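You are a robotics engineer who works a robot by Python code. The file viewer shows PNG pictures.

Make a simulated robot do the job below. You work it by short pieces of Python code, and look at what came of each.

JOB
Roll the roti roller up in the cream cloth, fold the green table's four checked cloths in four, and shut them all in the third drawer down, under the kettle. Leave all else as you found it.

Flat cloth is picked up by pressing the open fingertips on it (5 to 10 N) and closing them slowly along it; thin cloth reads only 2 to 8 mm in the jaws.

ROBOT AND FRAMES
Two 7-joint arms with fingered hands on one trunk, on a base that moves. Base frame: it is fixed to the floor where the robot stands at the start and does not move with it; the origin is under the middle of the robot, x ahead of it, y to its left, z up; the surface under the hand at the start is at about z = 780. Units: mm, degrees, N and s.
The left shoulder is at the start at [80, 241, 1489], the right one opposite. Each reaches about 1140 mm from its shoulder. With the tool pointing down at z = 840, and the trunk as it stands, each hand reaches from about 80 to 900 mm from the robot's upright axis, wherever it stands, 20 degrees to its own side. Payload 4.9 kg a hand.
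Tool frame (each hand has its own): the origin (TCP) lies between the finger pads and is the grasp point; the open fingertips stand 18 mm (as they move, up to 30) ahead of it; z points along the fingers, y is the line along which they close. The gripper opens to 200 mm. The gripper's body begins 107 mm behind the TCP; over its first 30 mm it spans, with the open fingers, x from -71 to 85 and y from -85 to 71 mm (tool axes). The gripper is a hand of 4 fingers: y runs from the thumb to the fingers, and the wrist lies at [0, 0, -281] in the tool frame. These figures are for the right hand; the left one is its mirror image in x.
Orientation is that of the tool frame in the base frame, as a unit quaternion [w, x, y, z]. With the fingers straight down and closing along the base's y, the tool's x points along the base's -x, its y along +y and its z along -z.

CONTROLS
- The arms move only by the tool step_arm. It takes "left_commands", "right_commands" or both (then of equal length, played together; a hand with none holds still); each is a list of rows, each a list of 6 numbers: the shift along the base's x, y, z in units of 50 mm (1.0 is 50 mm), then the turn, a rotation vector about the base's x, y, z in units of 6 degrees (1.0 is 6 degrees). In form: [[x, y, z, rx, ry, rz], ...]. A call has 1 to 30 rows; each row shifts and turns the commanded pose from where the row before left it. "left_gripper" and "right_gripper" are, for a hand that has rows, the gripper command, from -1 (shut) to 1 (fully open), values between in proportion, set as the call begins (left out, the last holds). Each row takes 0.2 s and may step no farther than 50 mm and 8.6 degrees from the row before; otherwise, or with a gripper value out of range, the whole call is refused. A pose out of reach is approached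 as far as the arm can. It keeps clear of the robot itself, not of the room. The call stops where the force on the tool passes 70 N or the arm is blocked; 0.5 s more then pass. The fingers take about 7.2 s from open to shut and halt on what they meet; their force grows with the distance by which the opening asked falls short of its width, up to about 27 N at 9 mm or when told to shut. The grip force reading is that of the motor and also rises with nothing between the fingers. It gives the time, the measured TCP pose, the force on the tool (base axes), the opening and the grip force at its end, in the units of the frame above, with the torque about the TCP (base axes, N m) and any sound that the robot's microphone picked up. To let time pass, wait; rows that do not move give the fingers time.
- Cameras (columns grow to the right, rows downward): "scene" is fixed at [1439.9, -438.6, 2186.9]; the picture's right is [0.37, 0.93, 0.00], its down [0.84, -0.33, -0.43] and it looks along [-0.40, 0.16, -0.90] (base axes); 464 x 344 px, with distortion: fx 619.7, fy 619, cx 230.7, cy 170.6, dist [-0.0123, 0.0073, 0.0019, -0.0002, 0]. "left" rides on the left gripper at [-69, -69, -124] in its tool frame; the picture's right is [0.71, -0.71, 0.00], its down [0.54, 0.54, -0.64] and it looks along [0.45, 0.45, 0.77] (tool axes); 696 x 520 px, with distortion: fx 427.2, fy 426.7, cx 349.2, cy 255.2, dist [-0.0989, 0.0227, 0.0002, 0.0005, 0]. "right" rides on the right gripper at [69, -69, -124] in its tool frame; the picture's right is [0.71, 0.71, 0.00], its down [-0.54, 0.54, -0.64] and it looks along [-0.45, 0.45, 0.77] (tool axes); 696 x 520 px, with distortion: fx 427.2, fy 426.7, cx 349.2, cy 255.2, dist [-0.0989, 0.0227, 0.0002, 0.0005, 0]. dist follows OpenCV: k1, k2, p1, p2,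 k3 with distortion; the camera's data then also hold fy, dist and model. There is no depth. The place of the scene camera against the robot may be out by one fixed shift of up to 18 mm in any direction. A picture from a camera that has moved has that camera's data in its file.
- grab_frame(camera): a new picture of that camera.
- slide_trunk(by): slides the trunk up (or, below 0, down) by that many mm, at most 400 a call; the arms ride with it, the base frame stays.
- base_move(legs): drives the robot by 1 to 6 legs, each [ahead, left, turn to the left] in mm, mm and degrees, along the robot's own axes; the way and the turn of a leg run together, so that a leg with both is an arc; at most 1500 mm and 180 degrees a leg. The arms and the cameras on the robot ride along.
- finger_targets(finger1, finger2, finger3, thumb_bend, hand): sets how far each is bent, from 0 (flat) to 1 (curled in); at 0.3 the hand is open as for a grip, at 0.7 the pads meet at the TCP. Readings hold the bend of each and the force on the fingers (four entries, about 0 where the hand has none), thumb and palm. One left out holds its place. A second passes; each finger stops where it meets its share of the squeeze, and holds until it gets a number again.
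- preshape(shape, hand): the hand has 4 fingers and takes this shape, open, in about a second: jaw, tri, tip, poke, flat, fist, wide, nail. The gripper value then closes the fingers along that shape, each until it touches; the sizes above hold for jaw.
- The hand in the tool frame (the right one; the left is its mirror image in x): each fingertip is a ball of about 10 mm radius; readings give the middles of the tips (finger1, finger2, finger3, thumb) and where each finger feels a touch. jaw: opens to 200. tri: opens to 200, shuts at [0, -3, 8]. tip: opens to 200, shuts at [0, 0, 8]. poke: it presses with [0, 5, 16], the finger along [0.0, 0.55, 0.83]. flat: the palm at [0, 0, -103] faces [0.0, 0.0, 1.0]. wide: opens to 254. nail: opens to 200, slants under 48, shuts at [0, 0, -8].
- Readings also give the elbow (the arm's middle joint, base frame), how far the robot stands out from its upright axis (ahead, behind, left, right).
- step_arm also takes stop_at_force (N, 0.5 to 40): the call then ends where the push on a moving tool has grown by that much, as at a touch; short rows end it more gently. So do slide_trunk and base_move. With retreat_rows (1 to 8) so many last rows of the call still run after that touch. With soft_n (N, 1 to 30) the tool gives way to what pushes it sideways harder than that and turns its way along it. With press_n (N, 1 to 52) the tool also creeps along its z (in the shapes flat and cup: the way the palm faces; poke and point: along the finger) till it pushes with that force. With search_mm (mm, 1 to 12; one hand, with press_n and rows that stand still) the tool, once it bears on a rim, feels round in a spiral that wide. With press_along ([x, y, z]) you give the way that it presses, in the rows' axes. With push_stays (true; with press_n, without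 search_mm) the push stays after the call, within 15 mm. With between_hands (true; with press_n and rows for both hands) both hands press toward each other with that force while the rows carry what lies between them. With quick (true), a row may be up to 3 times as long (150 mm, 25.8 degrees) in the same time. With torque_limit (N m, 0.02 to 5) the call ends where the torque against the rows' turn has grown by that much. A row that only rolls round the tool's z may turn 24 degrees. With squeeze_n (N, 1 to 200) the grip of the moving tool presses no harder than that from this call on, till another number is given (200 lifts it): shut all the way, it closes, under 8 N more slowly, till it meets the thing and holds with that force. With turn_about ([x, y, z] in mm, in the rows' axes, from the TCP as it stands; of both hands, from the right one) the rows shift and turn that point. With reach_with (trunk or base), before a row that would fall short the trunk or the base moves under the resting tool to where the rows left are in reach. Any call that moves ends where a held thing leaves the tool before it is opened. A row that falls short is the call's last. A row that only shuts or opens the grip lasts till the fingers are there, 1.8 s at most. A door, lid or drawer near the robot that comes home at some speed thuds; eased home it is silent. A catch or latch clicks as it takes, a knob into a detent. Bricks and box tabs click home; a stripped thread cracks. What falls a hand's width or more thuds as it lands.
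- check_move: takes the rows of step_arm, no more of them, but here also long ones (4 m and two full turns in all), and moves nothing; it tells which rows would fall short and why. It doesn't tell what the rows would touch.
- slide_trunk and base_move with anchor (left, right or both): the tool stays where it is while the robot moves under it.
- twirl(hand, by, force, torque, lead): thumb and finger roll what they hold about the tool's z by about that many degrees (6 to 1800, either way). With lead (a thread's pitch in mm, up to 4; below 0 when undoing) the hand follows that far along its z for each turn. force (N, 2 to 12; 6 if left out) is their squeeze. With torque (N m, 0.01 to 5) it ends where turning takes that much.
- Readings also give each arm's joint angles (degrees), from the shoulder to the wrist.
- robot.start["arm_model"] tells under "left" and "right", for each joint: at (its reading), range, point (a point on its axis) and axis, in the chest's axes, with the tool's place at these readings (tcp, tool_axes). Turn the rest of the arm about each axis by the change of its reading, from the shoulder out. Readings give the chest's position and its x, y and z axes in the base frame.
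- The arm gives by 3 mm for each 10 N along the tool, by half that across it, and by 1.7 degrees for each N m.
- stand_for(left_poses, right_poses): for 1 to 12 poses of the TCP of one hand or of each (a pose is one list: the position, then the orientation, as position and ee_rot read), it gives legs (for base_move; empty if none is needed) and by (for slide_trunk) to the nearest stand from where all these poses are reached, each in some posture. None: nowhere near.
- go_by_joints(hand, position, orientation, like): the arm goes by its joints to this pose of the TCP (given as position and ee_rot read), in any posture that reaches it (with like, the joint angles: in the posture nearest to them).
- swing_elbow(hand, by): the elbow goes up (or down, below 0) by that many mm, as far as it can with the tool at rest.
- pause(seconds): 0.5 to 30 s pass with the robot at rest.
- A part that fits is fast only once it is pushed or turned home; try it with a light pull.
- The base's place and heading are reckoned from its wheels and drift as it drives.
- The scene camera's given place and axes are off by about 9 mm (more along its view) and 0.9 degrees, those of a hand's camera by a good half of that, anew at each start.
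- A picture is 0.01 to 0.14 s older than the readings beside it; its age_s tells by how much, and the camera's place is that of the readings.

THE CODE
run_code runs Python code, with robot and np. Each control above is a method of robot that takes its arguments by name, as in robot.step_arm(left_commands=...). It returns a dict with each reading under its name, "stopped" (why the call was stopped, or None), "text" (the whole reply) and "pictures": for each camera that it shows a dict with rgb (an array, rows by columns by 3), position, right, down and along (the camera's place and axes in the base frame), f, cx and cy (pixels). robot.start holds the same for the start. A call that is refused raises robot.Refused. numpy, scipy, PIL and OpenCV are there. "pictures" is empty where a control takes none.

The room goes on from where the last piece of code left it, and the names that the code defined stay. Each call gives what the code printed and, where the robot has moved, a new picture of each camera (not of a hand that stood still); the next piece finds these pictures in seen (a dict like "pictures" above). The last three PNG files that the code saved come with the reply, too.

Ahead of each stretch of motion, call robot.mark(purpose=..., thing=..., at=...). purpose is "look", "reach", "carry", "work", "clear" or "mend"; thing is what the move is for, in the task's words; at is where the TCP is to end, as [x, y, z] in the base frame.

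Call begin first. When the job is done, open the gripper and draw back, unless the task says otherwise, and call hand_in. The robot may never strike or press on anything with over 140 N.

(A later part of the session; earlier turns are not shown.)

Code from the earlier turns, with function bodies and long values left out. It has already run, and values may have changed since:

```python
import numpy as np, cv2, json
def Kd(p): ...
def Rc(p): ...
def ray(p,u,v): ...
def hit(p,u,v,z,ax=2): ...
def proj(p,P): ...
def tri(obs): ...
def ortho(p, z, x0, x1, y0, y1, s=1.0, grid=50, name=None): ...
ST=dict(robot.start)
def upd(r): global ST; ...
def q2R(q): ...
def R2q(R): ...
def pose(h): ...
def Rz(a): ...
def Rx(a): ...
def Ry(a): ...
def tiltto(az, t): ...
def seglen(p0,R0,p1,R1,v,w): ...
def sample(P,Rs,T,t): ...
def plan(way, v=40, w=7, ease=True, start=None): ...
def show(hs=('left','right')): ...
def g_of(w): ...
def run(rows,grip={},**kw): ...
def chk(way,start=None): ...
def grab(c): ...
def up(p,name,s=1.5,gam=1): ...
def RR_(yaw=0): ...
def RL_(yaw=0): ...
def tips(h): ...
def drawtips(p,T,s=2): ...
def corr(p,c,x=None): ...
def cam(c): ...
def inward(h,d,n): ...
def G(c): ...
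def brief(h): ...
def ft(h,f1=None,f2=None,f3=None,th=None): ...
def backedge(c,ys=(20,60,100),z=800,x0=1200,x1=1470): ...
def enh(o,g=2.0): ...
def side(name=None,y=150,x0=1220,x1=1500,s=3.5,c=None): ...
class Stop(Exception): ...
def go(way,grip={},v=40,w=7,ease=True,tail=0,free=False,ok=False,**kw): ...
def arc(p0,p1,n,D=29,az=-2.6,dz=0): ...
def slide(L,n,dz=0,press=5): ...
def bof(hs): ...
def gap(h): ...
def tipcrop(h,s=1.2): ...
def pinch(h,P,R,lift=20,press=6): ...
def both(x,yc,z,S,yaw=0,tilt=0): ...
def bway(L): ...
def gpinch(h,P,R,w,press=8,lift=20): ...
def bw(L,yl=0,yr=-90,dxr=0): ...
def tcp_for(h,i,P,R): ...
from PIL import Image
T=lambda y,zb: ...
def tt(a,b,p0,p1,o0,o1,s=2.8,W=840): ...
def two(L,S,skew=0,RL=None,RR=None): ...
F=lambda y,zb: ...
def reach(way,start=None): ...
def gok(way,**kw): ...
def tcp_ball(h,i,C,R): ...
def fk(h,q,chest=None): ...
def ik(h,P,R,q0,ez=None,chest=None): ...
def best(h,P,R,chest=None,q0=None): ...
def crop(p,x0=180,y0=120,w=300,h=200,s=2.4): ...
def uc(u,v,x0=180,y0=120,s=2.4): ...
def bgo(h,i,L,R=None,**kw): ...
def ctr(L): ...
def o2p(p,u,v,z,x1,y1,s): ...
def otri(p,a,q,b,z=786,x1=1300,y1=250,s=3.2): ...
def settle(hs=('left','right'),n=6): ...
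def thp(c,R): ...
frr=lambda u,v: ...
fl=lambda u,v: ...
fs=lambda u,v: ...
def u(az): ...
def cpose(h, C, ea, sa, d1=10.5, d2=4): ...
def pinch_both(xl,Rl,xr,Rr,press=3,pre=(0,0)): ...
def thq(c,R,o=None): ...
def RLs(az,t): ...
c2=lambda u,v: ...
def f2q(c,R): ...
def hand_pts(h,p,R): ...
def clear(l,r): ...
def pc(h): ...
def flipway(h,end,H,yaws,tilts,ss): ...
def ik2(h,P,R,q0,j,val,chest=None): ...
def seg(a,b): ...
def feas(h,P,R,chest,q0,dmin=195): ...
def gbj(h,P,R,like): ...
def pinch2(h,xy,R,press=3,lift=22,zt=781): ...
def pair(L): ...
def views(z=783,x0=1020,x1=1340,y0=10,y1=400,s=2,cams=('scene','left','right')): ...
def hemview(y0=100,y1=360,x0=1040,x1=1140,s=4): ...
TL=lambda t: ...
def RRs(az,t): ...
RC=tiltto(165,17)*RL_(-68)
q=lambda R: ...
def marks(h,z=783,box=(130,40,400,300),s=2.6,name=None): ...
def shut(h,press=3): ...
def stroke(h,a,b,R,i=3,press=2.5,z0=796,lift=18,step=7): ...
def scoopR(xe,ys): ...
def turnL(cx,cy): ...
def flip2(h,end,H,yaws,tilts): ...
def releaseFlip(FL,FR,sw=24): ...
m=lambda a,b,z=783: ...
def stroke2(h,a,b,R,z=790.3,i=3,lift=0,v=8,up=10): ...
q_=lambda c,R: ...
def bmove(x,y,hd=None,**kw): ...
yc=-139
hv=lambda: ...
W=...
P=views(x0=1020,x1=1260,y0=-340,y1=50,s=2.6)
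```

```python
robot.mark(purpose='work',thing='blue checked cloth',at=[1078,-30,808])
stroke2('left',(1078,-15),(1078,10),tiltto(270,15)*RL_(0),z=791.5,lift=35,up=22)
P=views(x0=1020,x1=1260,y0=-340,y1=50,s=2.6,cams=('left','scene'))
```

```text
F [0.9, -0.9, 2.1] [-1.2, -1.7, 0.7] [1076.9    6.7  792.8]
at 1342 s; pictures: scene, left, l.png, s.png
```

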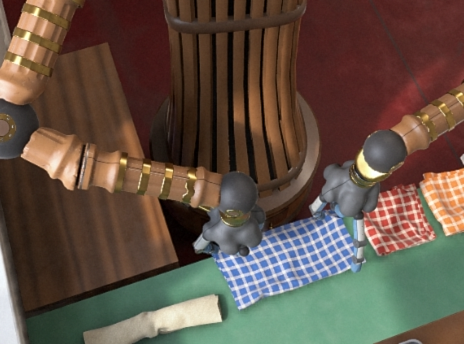

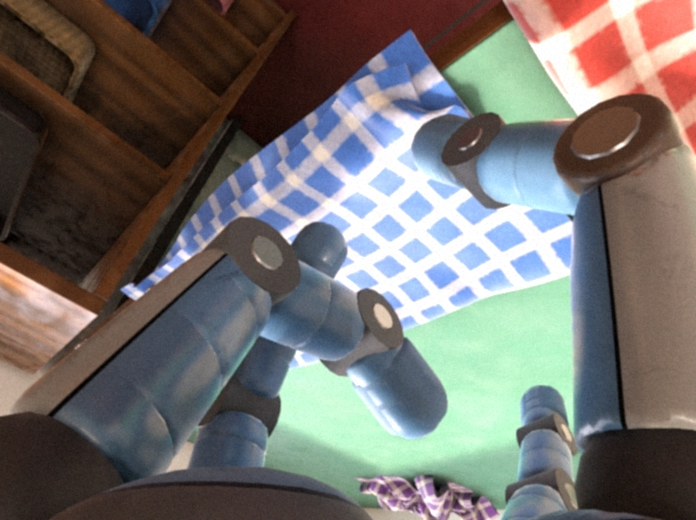

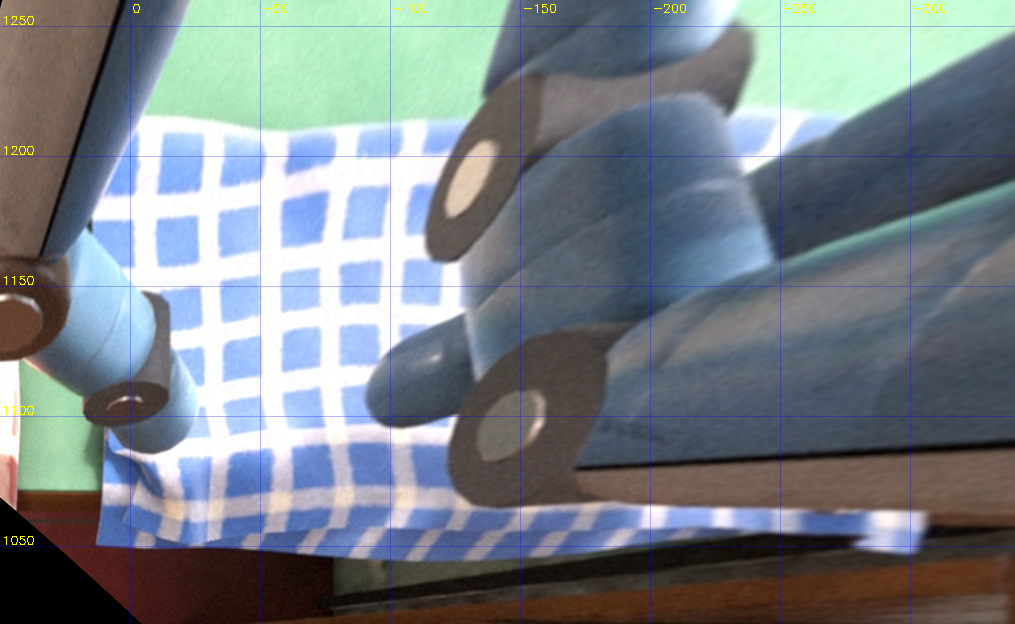

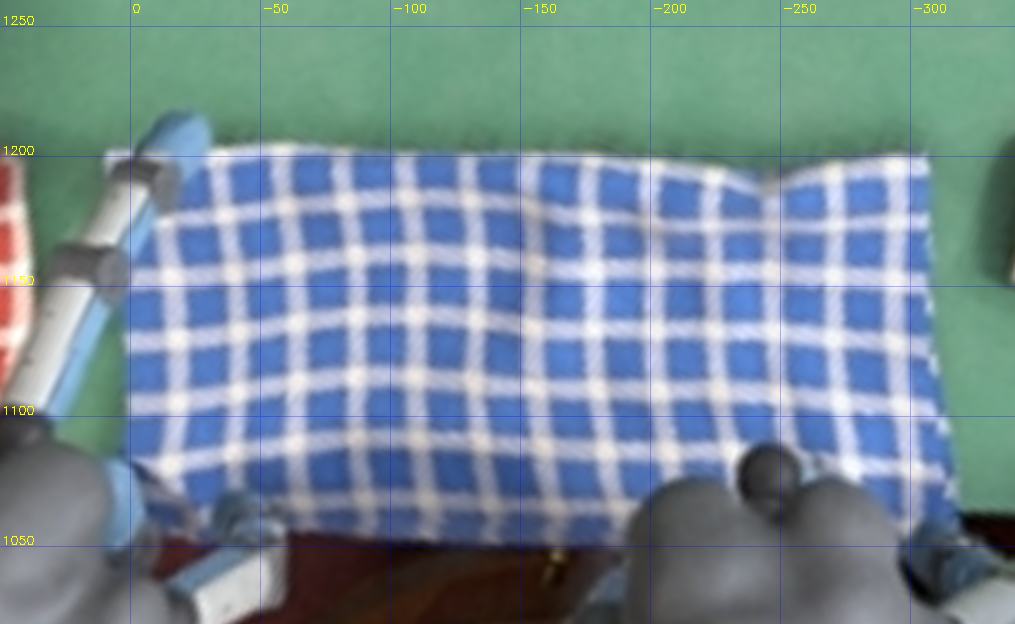

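```python
print(ST['right_elbow'],ST['left_elbow'],ST['right_joint angles'])
xe,ys=1066.9,-295
cx,cy=1205,-290
robot.mark(purpose='reach',thing='blue checked cloth',at=[1085,-280,800])
ft('right',None,.68,None,.625);ft('left',None,.68,None,.625)
W={'right':[thq((xe-28,ys-3,820),RRs(-55,22))],'left':[((1190,-110,880),tiltto(170,8)*RL_(-35))]}
gok(W,v=22,w=7);print(ST['right_elbow'],ST['left_elbow'],ST['right_joint angles'])
W={'right':[thq((xe-36,ys-6,788),RRs(-25,42)),thq((xe-29,ys-3,767),RRs(-25,47))],
   'left':[f2q((cx+40,cy+28,855),RC),f2q((cx+24,cy-1,814),RC)]}
print([clear(a,b)[0] for a,b in zip(W['left'],W['right'])]);chk(W)
```

```text
[868.0, -601.0, 1259.0] [967.0, 429.0, 1217.0] [38.6, 68.3, -115.3, 107.2, 60.2, -74.2, -24.6]
right 1343.0 [1070.9, -260.1, 845.5] F [1.6, 0.3, -0.3] w 129.2 g 0.1 b [0.0, 0.68, 1.0, 0.62] tips [[140.2, -9.9], [14.2, 7.9], [25.5, -57.2], [-27.9, 6.9]] 
left 1344.3 [1077.4, -32.0, 845.1] F [-1.2, -1.2, -1.9] w 59.0 g 0.0 b [1.0, 0.68, 0.0, 0.62] tips [[25.8, -57.1], [15.9, 7.1], [140.0, -10.3], [-27.4, 6.0]] 
[703.0, -655.0, 1185.0] [1065.0, 263.0, 1228.0] [64.2, 57.5, -118.5, 114.8, 50.4, -60.0, -5.3]
[166, 141]
every row is in reach
left fingertips at the last pose, as now bent (base frame): [[1243.0, -267.0, 880.0], [1229.0, -291.0, 815.0], [1272.0, -157.0, 832.0], [1192.0, -277.0, 829.0]]
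right fingertips at the last pose, as now bent (base frame): [[984.0, -168.0, 798.0], [1064.0, -285.0, 796.0], [1001.0, -286.0, 830.0], [1037.0, -298.0, 767.0]]
at 1347 s; pictures: scene, right, left
```

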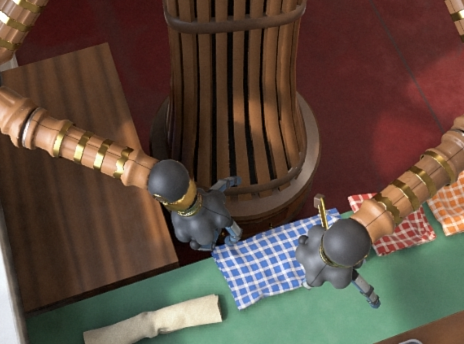

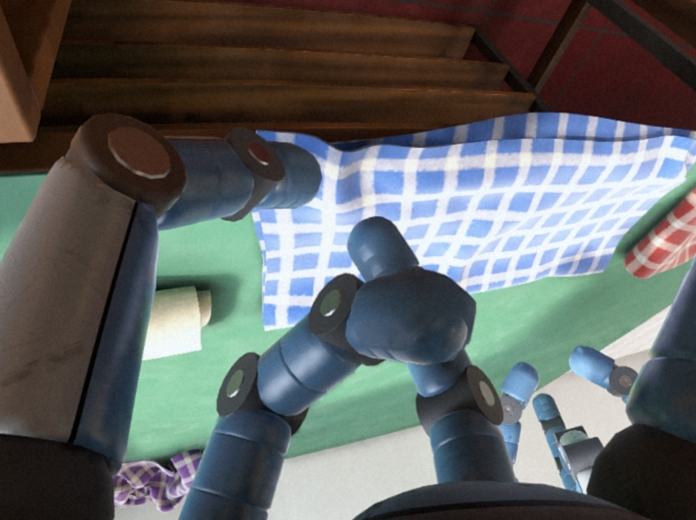

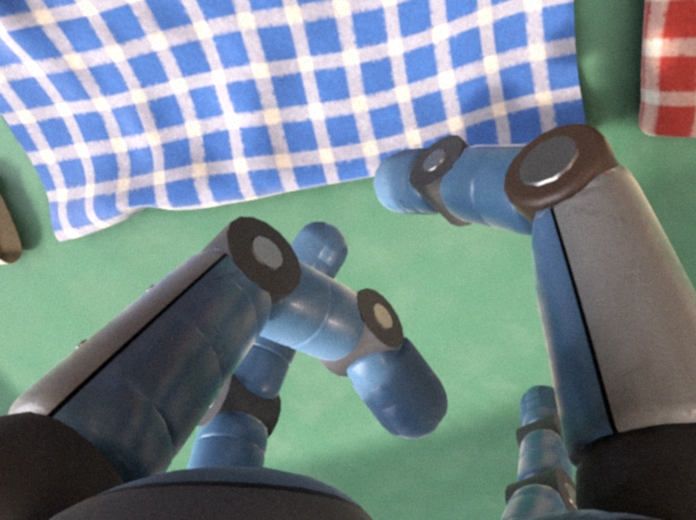

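```python
gok(W,v=20,w=7);brief('left');brief('right');print(ST['right_elbow'],ST['left_joint angles'],ST['right_joint angles'])
pl=G('left');pr=G('right')
Image.fromarray(ortho(pl,790,cx-80,cx+70,cy-70,cy+80,5,10)).save('l.png');Image.fromarray(crop(pr,200,100,s=3)).save('r.png')
```

```text
left 1350.5 [1218.1, -286.7, 825.8] F [-1.6, -1.1, -1.7] w 58.7 g 0.0 b [1.0, 0.68, 0.0, 0.63] tips [[25.8, -57.1], [15.9, 7.1], [140.0, -10.3], [-27.0, 6.0]] 
right 1350.5 [1050.2, -291.9, 791.1] F [0.3, -0.6, 0.3] w 128.9 g 0.1 b [0.0, 0.68, 1.0, 0.63] tips [[140.2, -9.9], [14.2, 7.9], [25.5, -57.2], [-26.7, 6.3]] 
[529.0, -597.0, 1101.0] [-6.6, 62.6, -82.7, 36.0, 78.5, -85.1, 32.5] [93.2, 44.8, -138.6, 113.8, 12.8, -32.9, 20.8]
at 1351 s; pictures: scene, right, left, l.png, r.png
```

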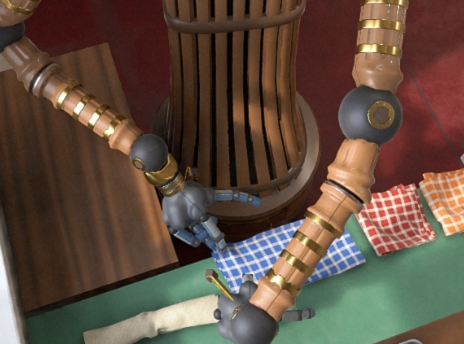

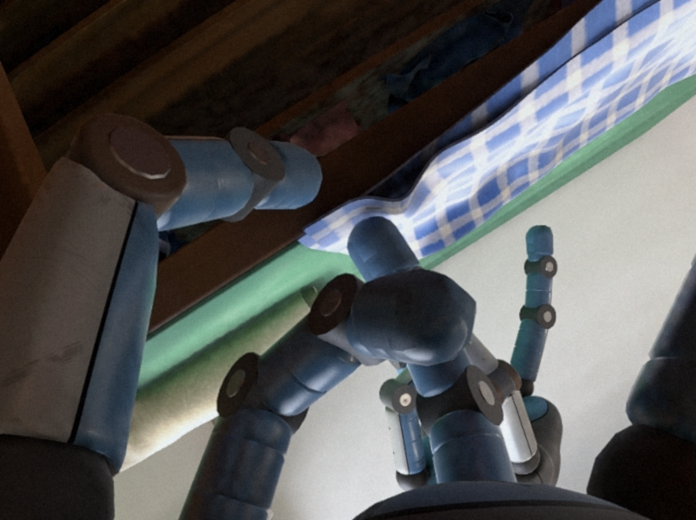

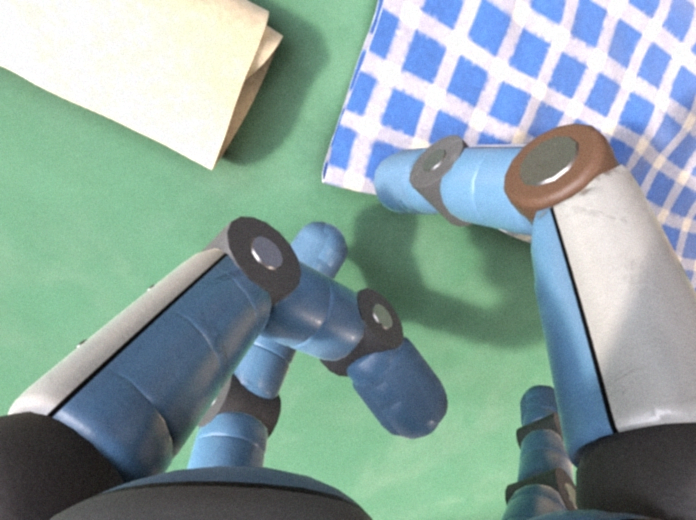

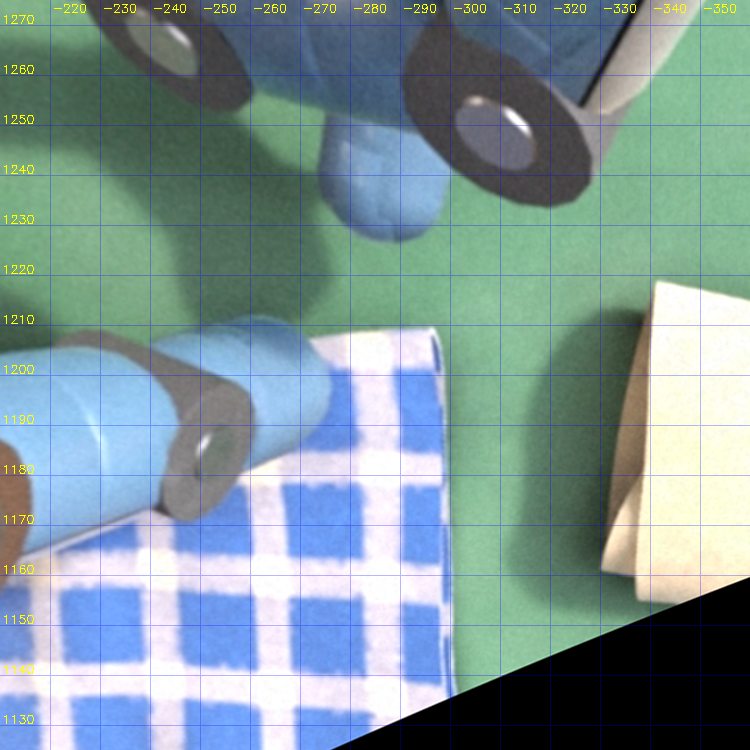

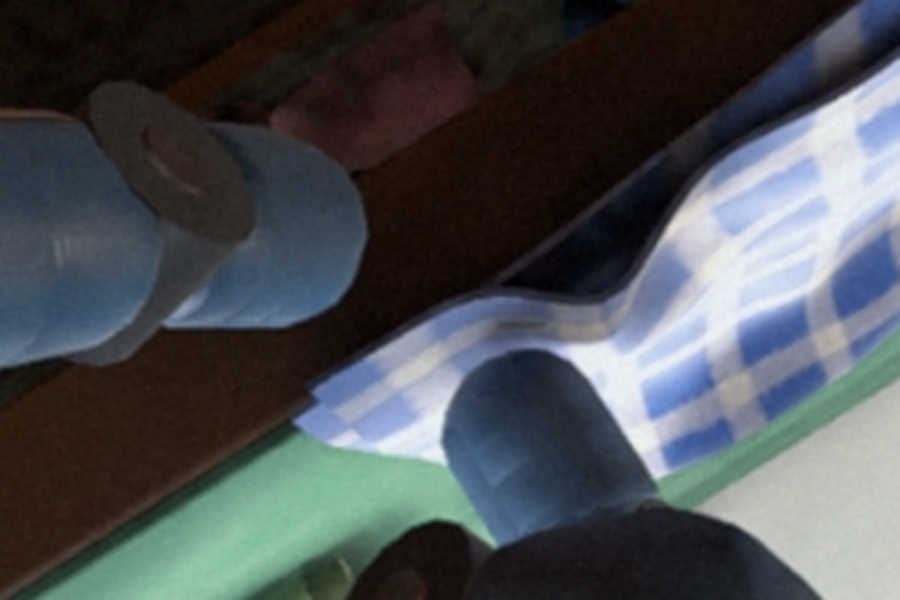

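```python
robot.mark(purpose='work',thing='blue checked cloth',at=[1088,-275,801])
fr=[]
gok({'right':[thq((xe-21,ys-2,768.5),RRs(-25,52)),thq((xe-10.3,ys,771),RRs(-25,50)),thq((xe-10.3,ys,781),RRs(-27,43)),thq((xe-9,ys+.5,786),RRs(-30,36)),thq((xe-5.7,ys+2,790),RRs(-33,30))]},v=6,w=4);brief('right');fr.append(crop(G('right'),200,110))
gok({'right':[thq((xe-2.7,ys+3.5,792),RRs(-35,18)),thq((xe+.5,ys+5,793),RRs(-35,3))]},v=8,w=5);brief('right');fr.append(crop(G('right'),200,110))
Image.fromarray(np.hstack(fr)).save('r.png')
```

```text
right 1353.0 [1078.2, -282.0, 810.1] F [-1.2, -1.0, -1.0] w 128.9 g 0.0 b [0.0, 0.68, 1.0, 0.63] tips [[140.2, -9.9], [14.2, 7.9], [25.5, -57.2], [-26.7, 6.3]] 
right 1354.7 [1088.6, -274.1, 800.8] F [-0.4, -0.7, 0.1] w 128.9 g 0.0 b [0.0, 0.68, 1.0, 0.63] tips [[140.2, -9.9], [14.2, 7.9], [25.5, -57.2], [-26.7, 6.3]]
at 1355 s; pictures: scene, right, r.png
```

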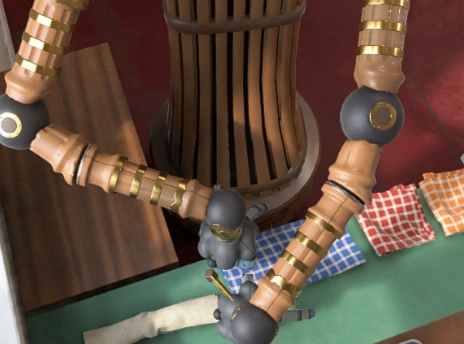

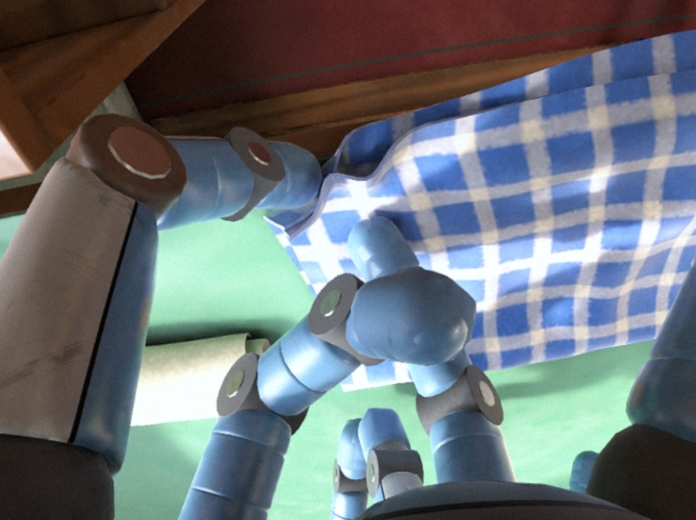

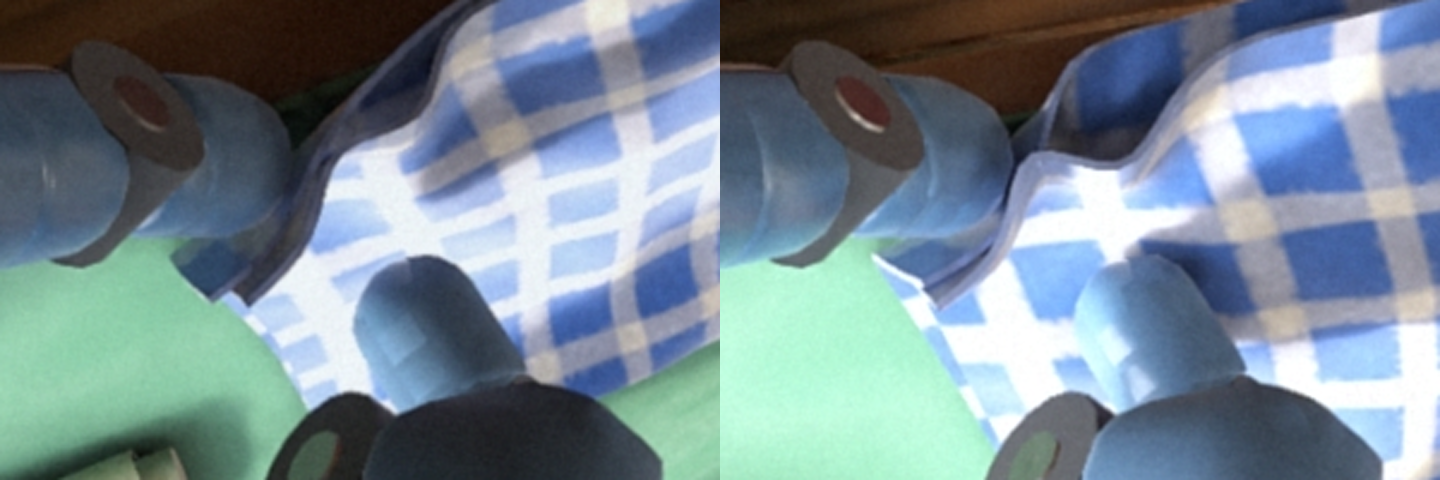

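```python
ft('right',None,.68,None,.68);ft('right',None,.77,None,.77)
c=pc('right');gok({'right':ctr([(c+[-3,0,10],tiltto(8,32)*RR_(-50))])},v=10,w=6);print('gap',gap('right'));fr=[crop(G('right'),200,110)]
cx,cy=1209,-287
if gap('right')>17: fr+=turnL(cx,cy)
Image.fromarray(np.hstack(fr)).save('o.png')
```

```text
right 1355.6 [1088.6, -274.3, 800.7] F [-1.1, -0.9, 0.1] w 126.4 g 0.0 b [0.0, 0.68, 1.0, 0.69] tips [[140.2, -9.9], [14.2, 7.9], [25.5, -57.2], [-8.6, 5.3]] 
right 1356.8 [1088.5, -274.4, 800.8] F [-1.1, -1.0, 0.2] w 126.4 g 0.0 b [0.0, 0.69, 1.0, 0.7] tips [[140.2, -9.9], [13.1, 8.1], [25.5, -57.2], [-6.4, 4.8]] 
gap 19.995499493636064
left 1360.5 [1200.0, -281.7, 804.0] F [-1.2, -1.7, -2.1] w 58.7 g 0.1 b [1.0, 0.68, 0.0, 0.63] tips [[25.8, -57.1], [15.9, 7.1], [140.0, -10.3], [-27.0, 6.0]] 
(53, (np.int64(2), np.int64(1)))
left 1363.0 [1184.6, -278.2, 805.5] F [-1.1, -1.0, 0.1] w 58.7 g 0.1 b [1.0, 0.68, 0.0, 0.63] tips [[25.8, -57.1], [15.9, 7.1], [140.0, -10.3], [-27.0, 6.0]]
at 1363 s; pictures: scene, right, left
```

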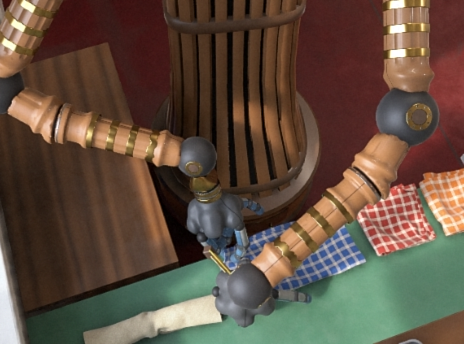

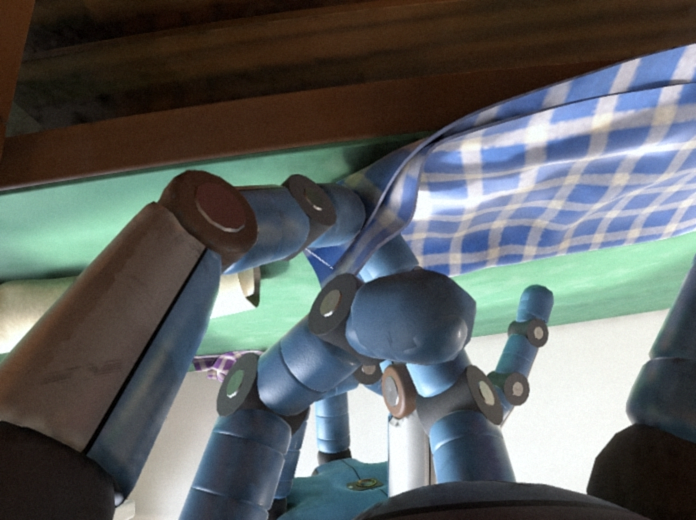

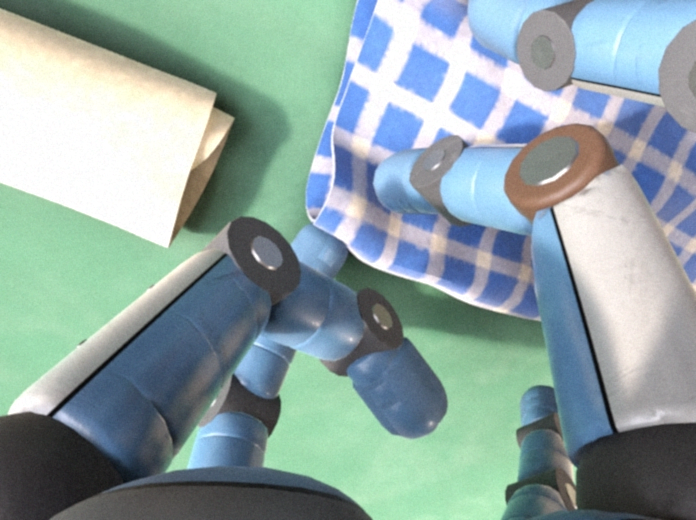

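```python
ft('left',None,.68,None,.68);ft('left',None,.77,None,.77)
gok({'left':[(pose('left')[0]+[0,3,14],None)]},v=8);print(gap('left'),gap('right'),pc('left'),pc('right'))
f=crop(G('left'),200,110);Image.fromarray(f).save('l.png')
FR=flip2('right',(1073,-25,802),878,(-50,-5,15),((8,32),(0,32),(-5,32)))
FL=flip2('left',(1182,-20,803),884,(-68,-12,12),((165,9),(180,12),(188,9)))
print([clear(a,b)[0] for a,b in zip(FL,FR)])
robot.mark(purpose='work',thing='blue checked cloth',at=[float(v) for v in FR[-1][0].round()])
if gap('left')>17 and reach({'left':FL,'right':FR}):
    gok({'left':FL[:9],'right':FR[:9]},v=18,w=6);print(gap('left'),gap('right'),pc('left'),pc('right'));brief('left');brief('right')
    P=views(x0=1020,x1=1260,y0=-220,y1=80,s=3,cams=('scene',))
```

```text
left 1363.9 [1185.0, -277.9, 805.6] F [-1.0, -0.8, -0.2] w 54.7 g 0.1 b [1.0, 0.68, 0.0, 0.69] tips [[25.8, -57.1], [15.9, 7.1], [140.0, -10.3], [-12.8, 7.4]] 
left 1364.8 [1184.9, -277.9, 805.6] F [-1.2, -1.1, 0.0] w 52.6 g 0.0 b [1.0, 0.69, 0.0, 0.71] tips [[25.8, -57.1], [13.2, 7.4], [140.0, -10.3], [-6.5, 4.5]] 
19.914567532336722 19.995499493636064 [1188.2 -276.4  813.1] [1088.  -271.8  803.8]
[65, 68, 60, 55, 52, 52, 52, 53, 54, 55]
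19.734740940787646 19.55019181491578 [1182.6  -30.6  814.2] [1074.   -35.   812.6]
left 1370.9 [1183.4, -26.1, 820.4] F [-2.7, -1.1, -1.4] w 52.6 g 0.0 b [1.0, 0.69, 0.0, 0.72] tips [[25.8, -57.1], [14.1, 7.3], [140.0, -10.3], [-5.5, 5.4]] 
right 1370.9 [1070.9, -39.2, 818.4] F [1.2, 1.4, -0.2] w 126.4 g 0.1 b [0.0, 0.69, 1.0, 0.71] tips [[140.2, -9.9], [14.1, 7.5], [25.5, -57.2], [-5.3, 5.4]]
at 1371 s; pictures: scene, right, left, l.png, s.png
```

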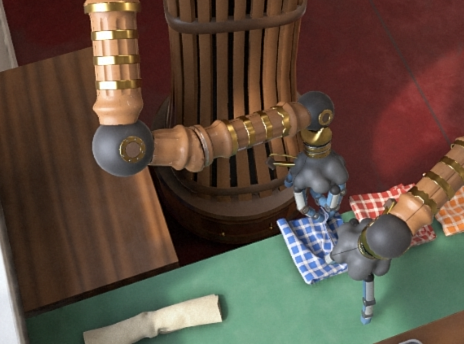

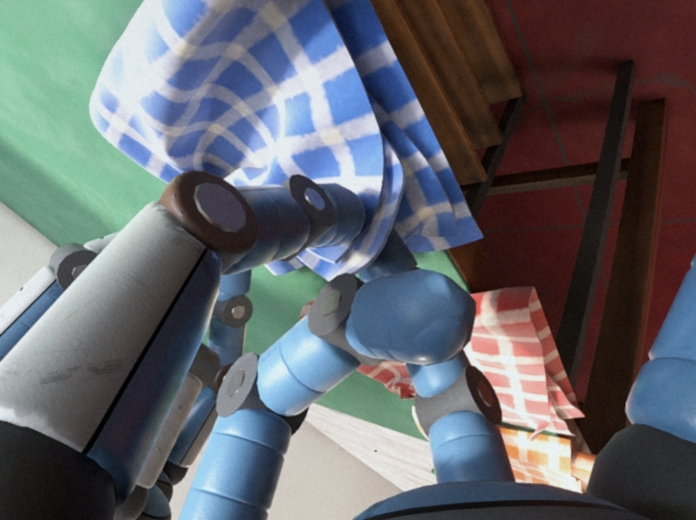

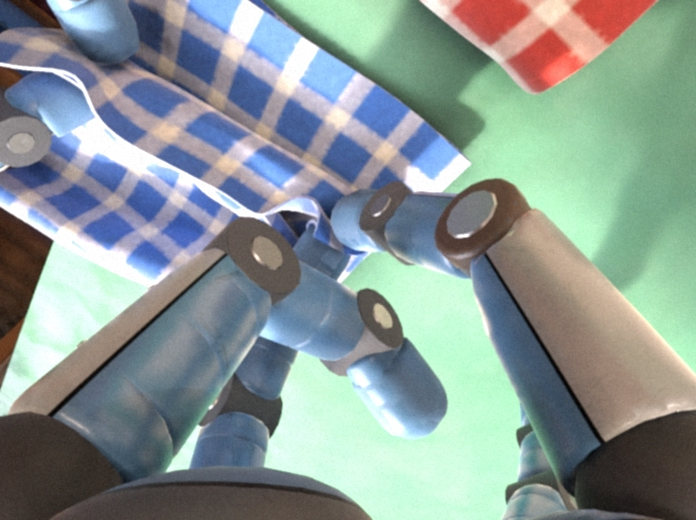

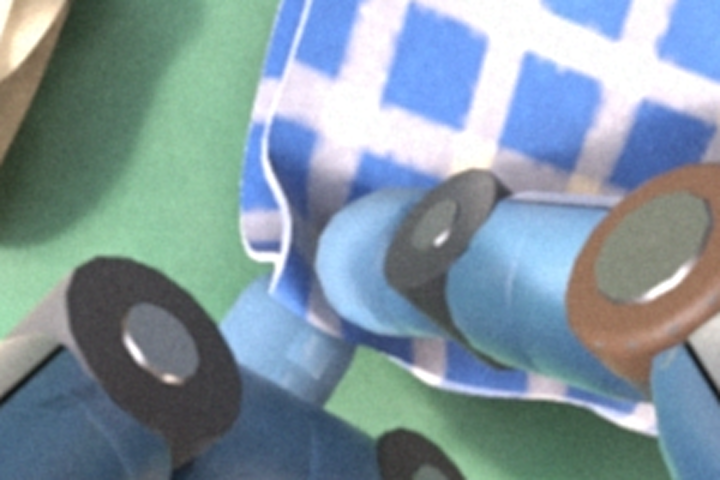

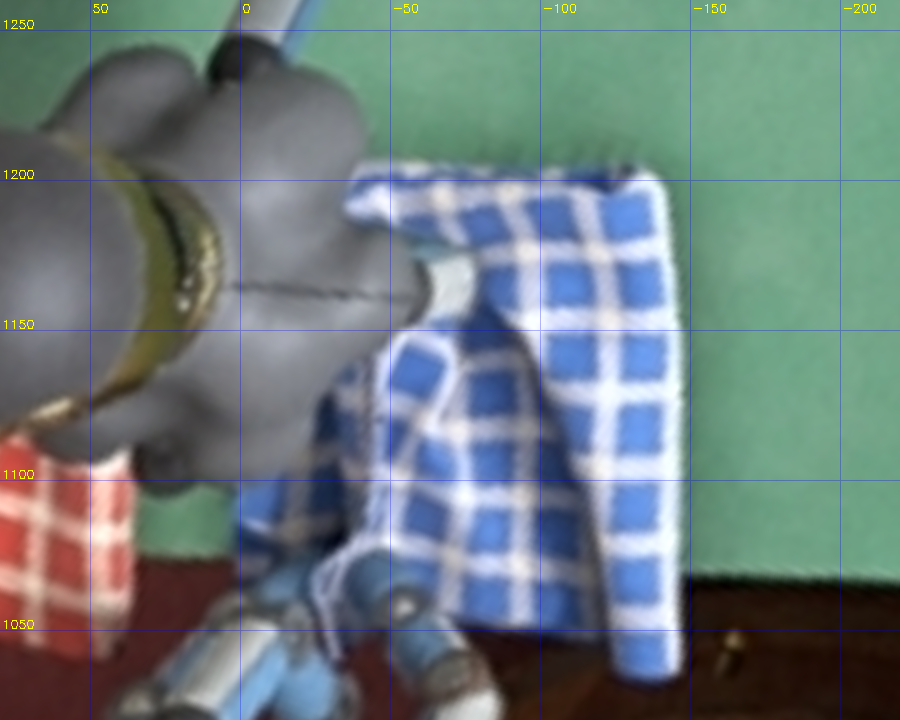

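```python
releaseFlip(FL,FR)
robot.mark(purpose='clear',thing='blue checked cloth',at=[1160,0,900])
gok({'right':[((1060,-190,890),tiltto(0,12)*RR_(0))],'left':[((1160,0,900),RL_(0))]},v=24)
P=views(z=786,x0=1020,x1=1260,y0=-190,y1=80,s=3,cams=('left','right'))
```

```text
left 1372.2 [1183.3, -15.7, 809.3] F [-3.1, -1.2, -0.2] w 52.6 g 0.1 b [1.0, 0.69, 0.0, 0.72] tips [[25.8, -57.1], [14.1, 7.3], [140.0, -10.3], [-5.5, 5.4]] 
right 1372.2 [1070.5, -28.9, 808.1] F [0.8, 0.2, 0.0] w 126.4 g 0.0 b [0.0, 0.69, 1.0, 0.71] tips [[140.2, -9.9], [14.1, 7.5], [25.5, -57.2], [-5.3, 5.4]] 
right 1373.4 [1070.1, -28.6, 808.2] F [-0.8, 0.7, 0.1] w 126.7 g 0.1 b [0.0, 0.61, 1.0, 0.69] tips [[140.2, -9.9], [31.3, 7.8], [25.5, -57.2], [-11.6, 5.8]] 
left 1374.8 [1183.6, -15.4, 809.4] F [-1.9, -0.8, -0.2] w 59.0 g 0.1 b [1.0, 0.68, 0.0, 0.61] tips [[25.8, -57.1], [13.6, 8.1], [140.0, -10.3], [-28.5, 6.1]]
at 1380 s; pictures: scene, right, left, s.png, l.png, r.png
```

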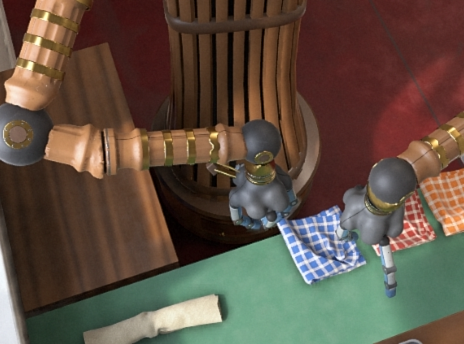

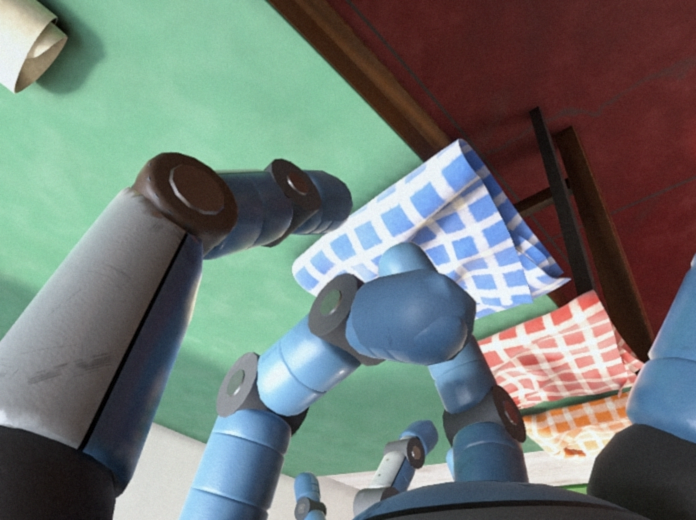

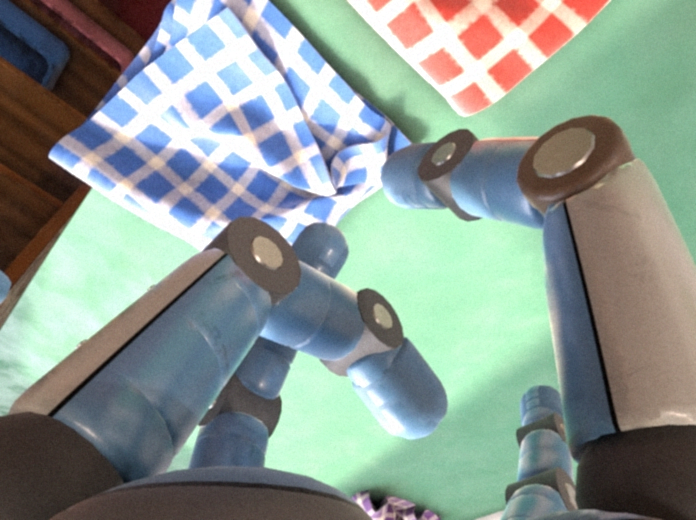

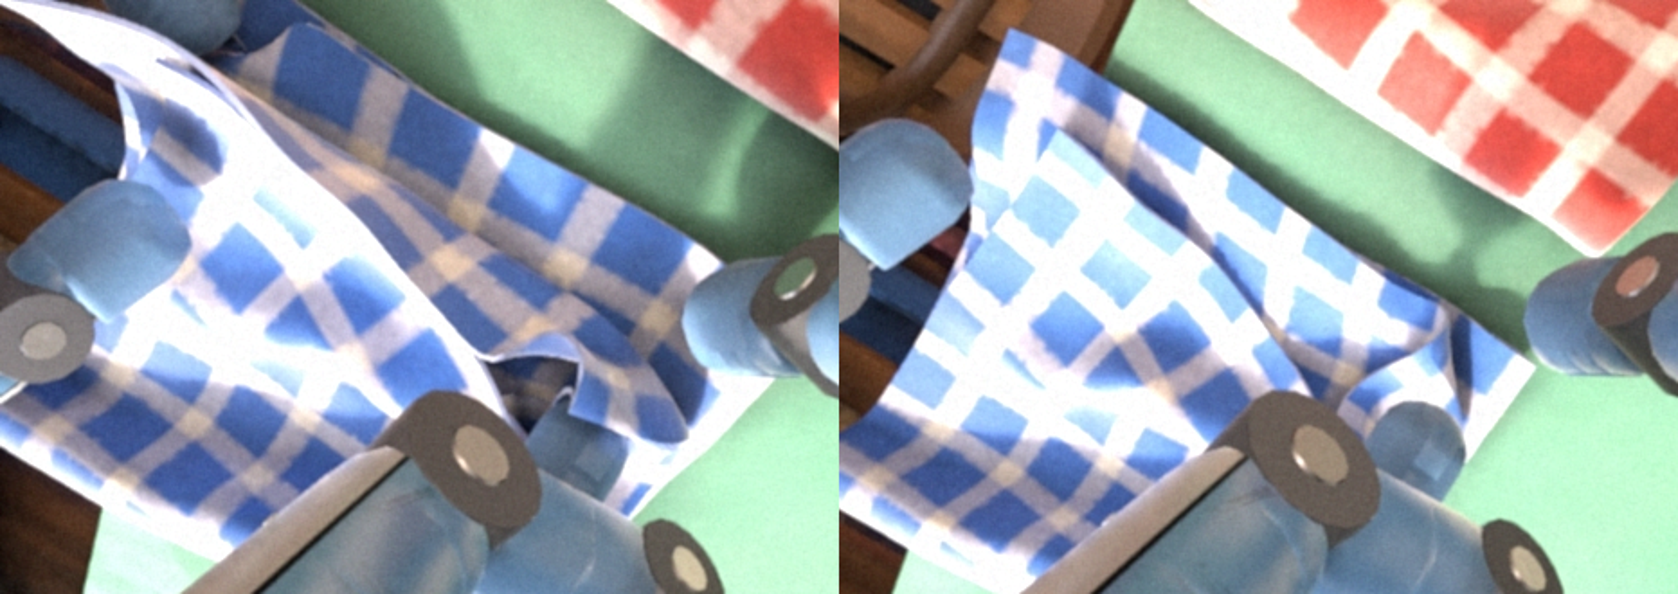

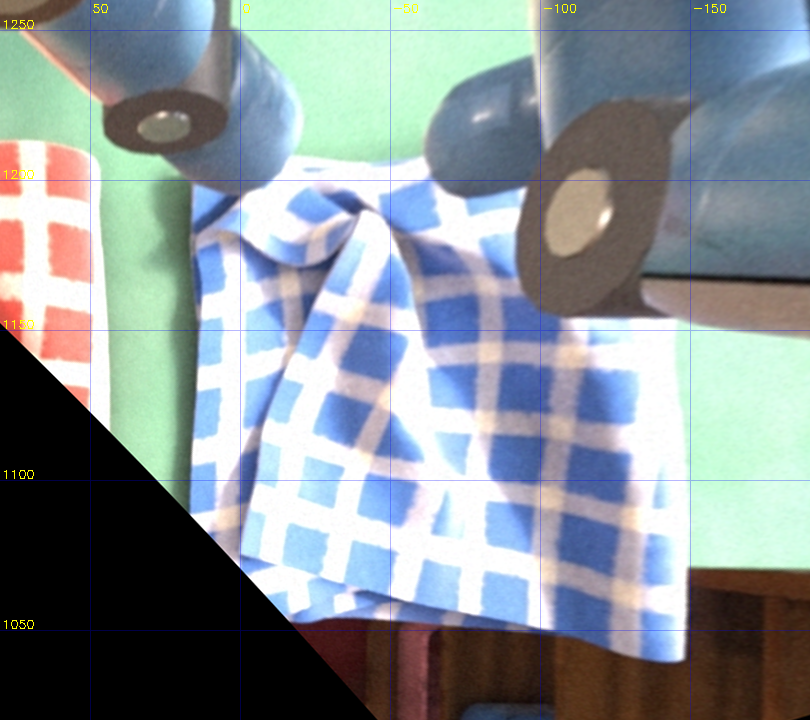

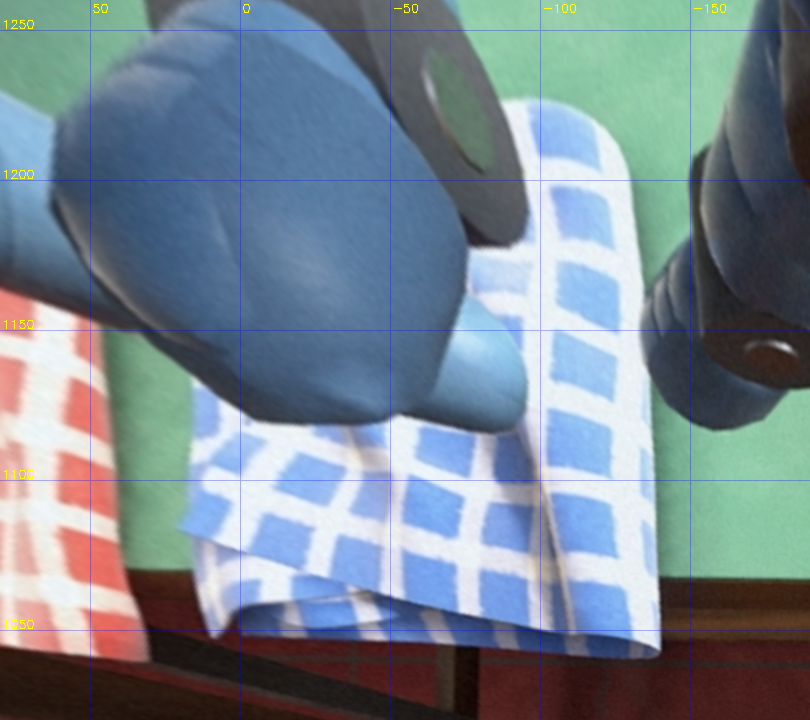

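```python
robot.mark(purpose='work',thing='blue checked cloth',at=[1165,-40,815])
ft('left',None,.68,None,.585)
stroke2('left',(1168,-42),(1170,-8),tiltto(262,22)*RL_(8),z=794.5,lift=55,up=25)
P=views(z=788,x0=1020,x1=1260,y0=-190,y1=80,s=3,cams=('left','scene'))
```

```text
left 1381.6 [1160.0, 0.5, 900.4] F [-0.6, -1.3, -1.2] w 65.9 g 0.0 b [1.0, 0.68, 0.0, 0.58] tips [[25.8, -57.1], [15.0, 8.4], [140.0, -10.3], [-40.2, 7.8]] 
F [-1.0, -0.5, 0.3] [-2.3, -2.8, 0.5] [1169.5  -10.9  795.4]
at 1387 s; pictures: scene, left, l.png, s.png
```

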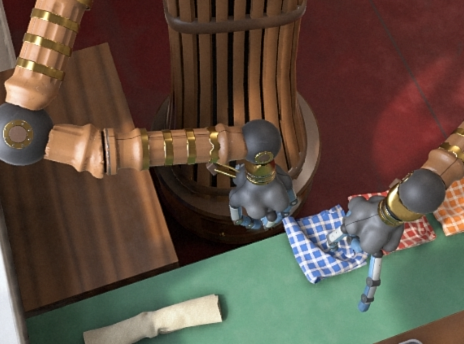

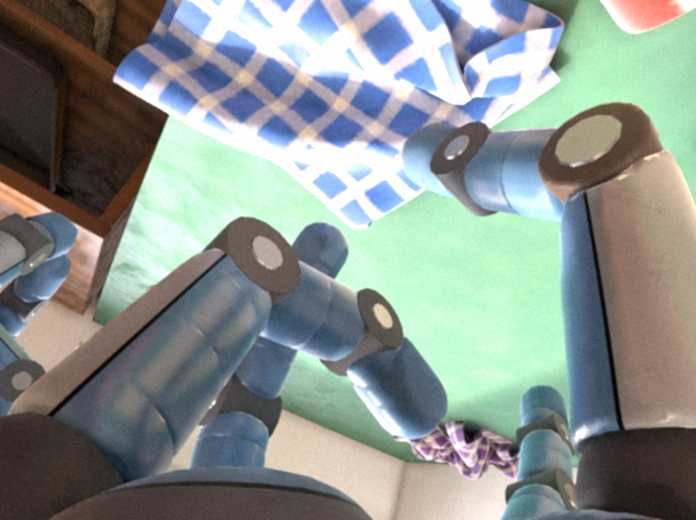

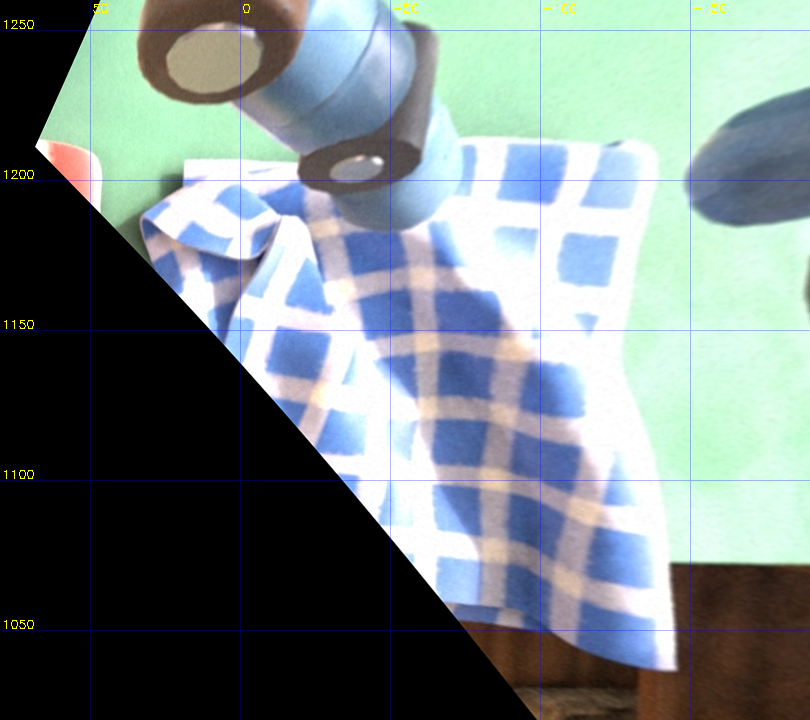

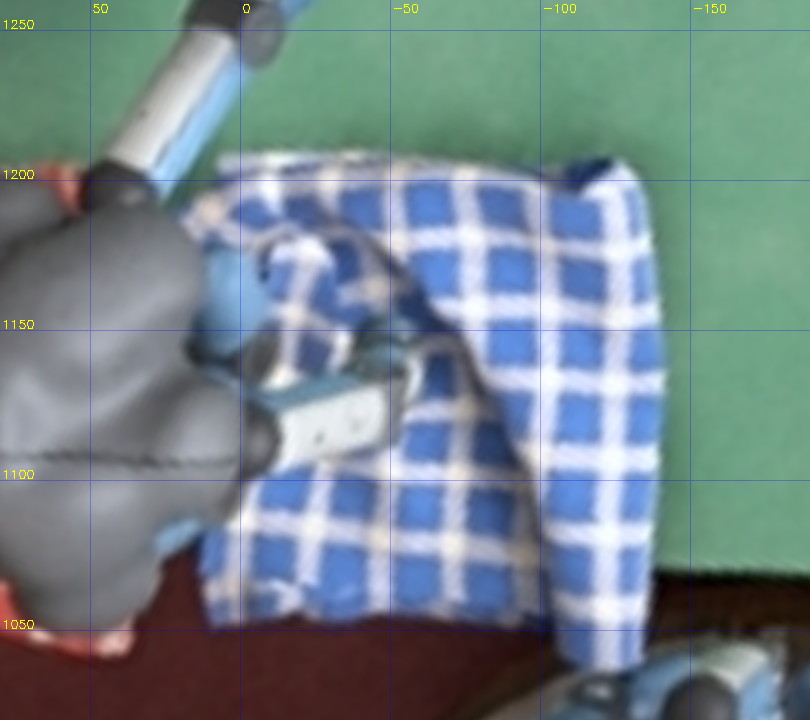

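```python
RS=tiltto(262,20)*RL_(8);o=np.array(ST['left_fingertips'][3])
gok({'left':[(np.array([1100,-8,835.])-RS.apply(o),RS)]},v=20)
P=views(z=788,x0=1020,x1=1230,y0=-150,y1=60,s=4,cams=('left',))
```

```text
at 1389 s; pictures: scene, left, l.png
```

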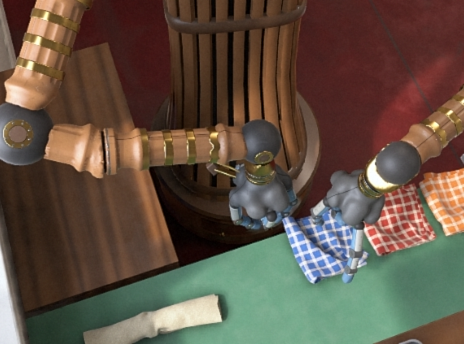

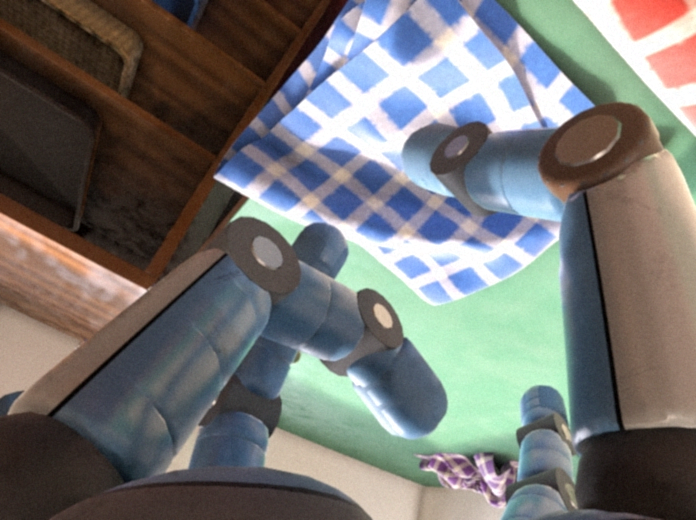

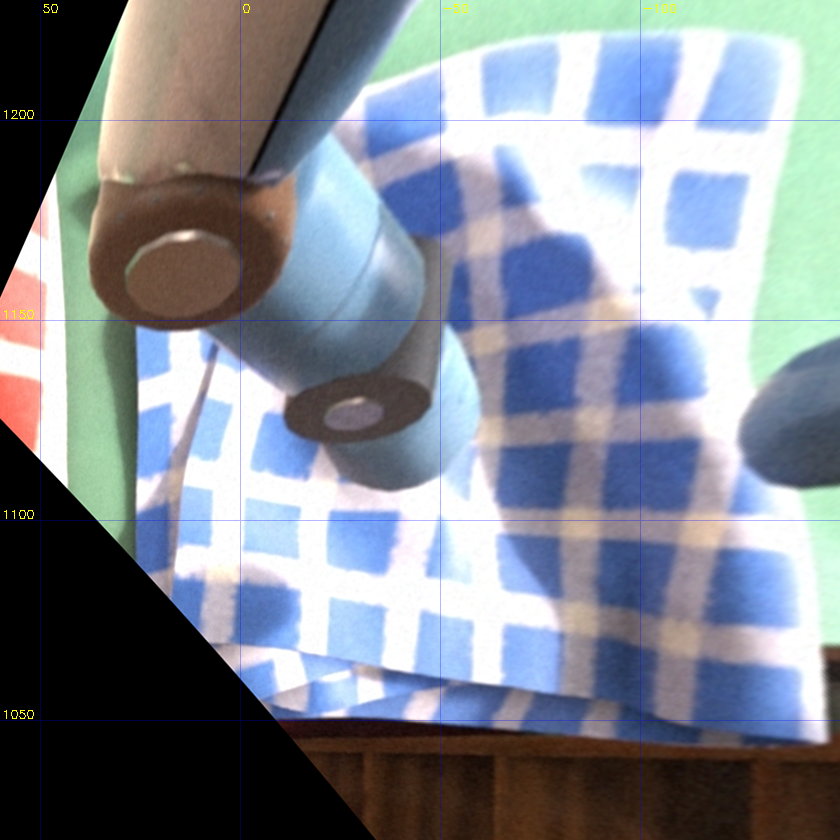

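```python
stroke2('left',(1104,1),(1081,0),RS,z=794.5,lift=70,up=18)
P=views(z=788,x0=1020,x1=1230,y0=-150,y1=60,s=4,cams=('left','scene'))
```

```text
F [-1.3, -0.4, -0.4] [-0.6, 0.0, 0.7] [1082.    -0.4  794.2]
at 1393 s; pictures: scene, left, l.png, s.png
```

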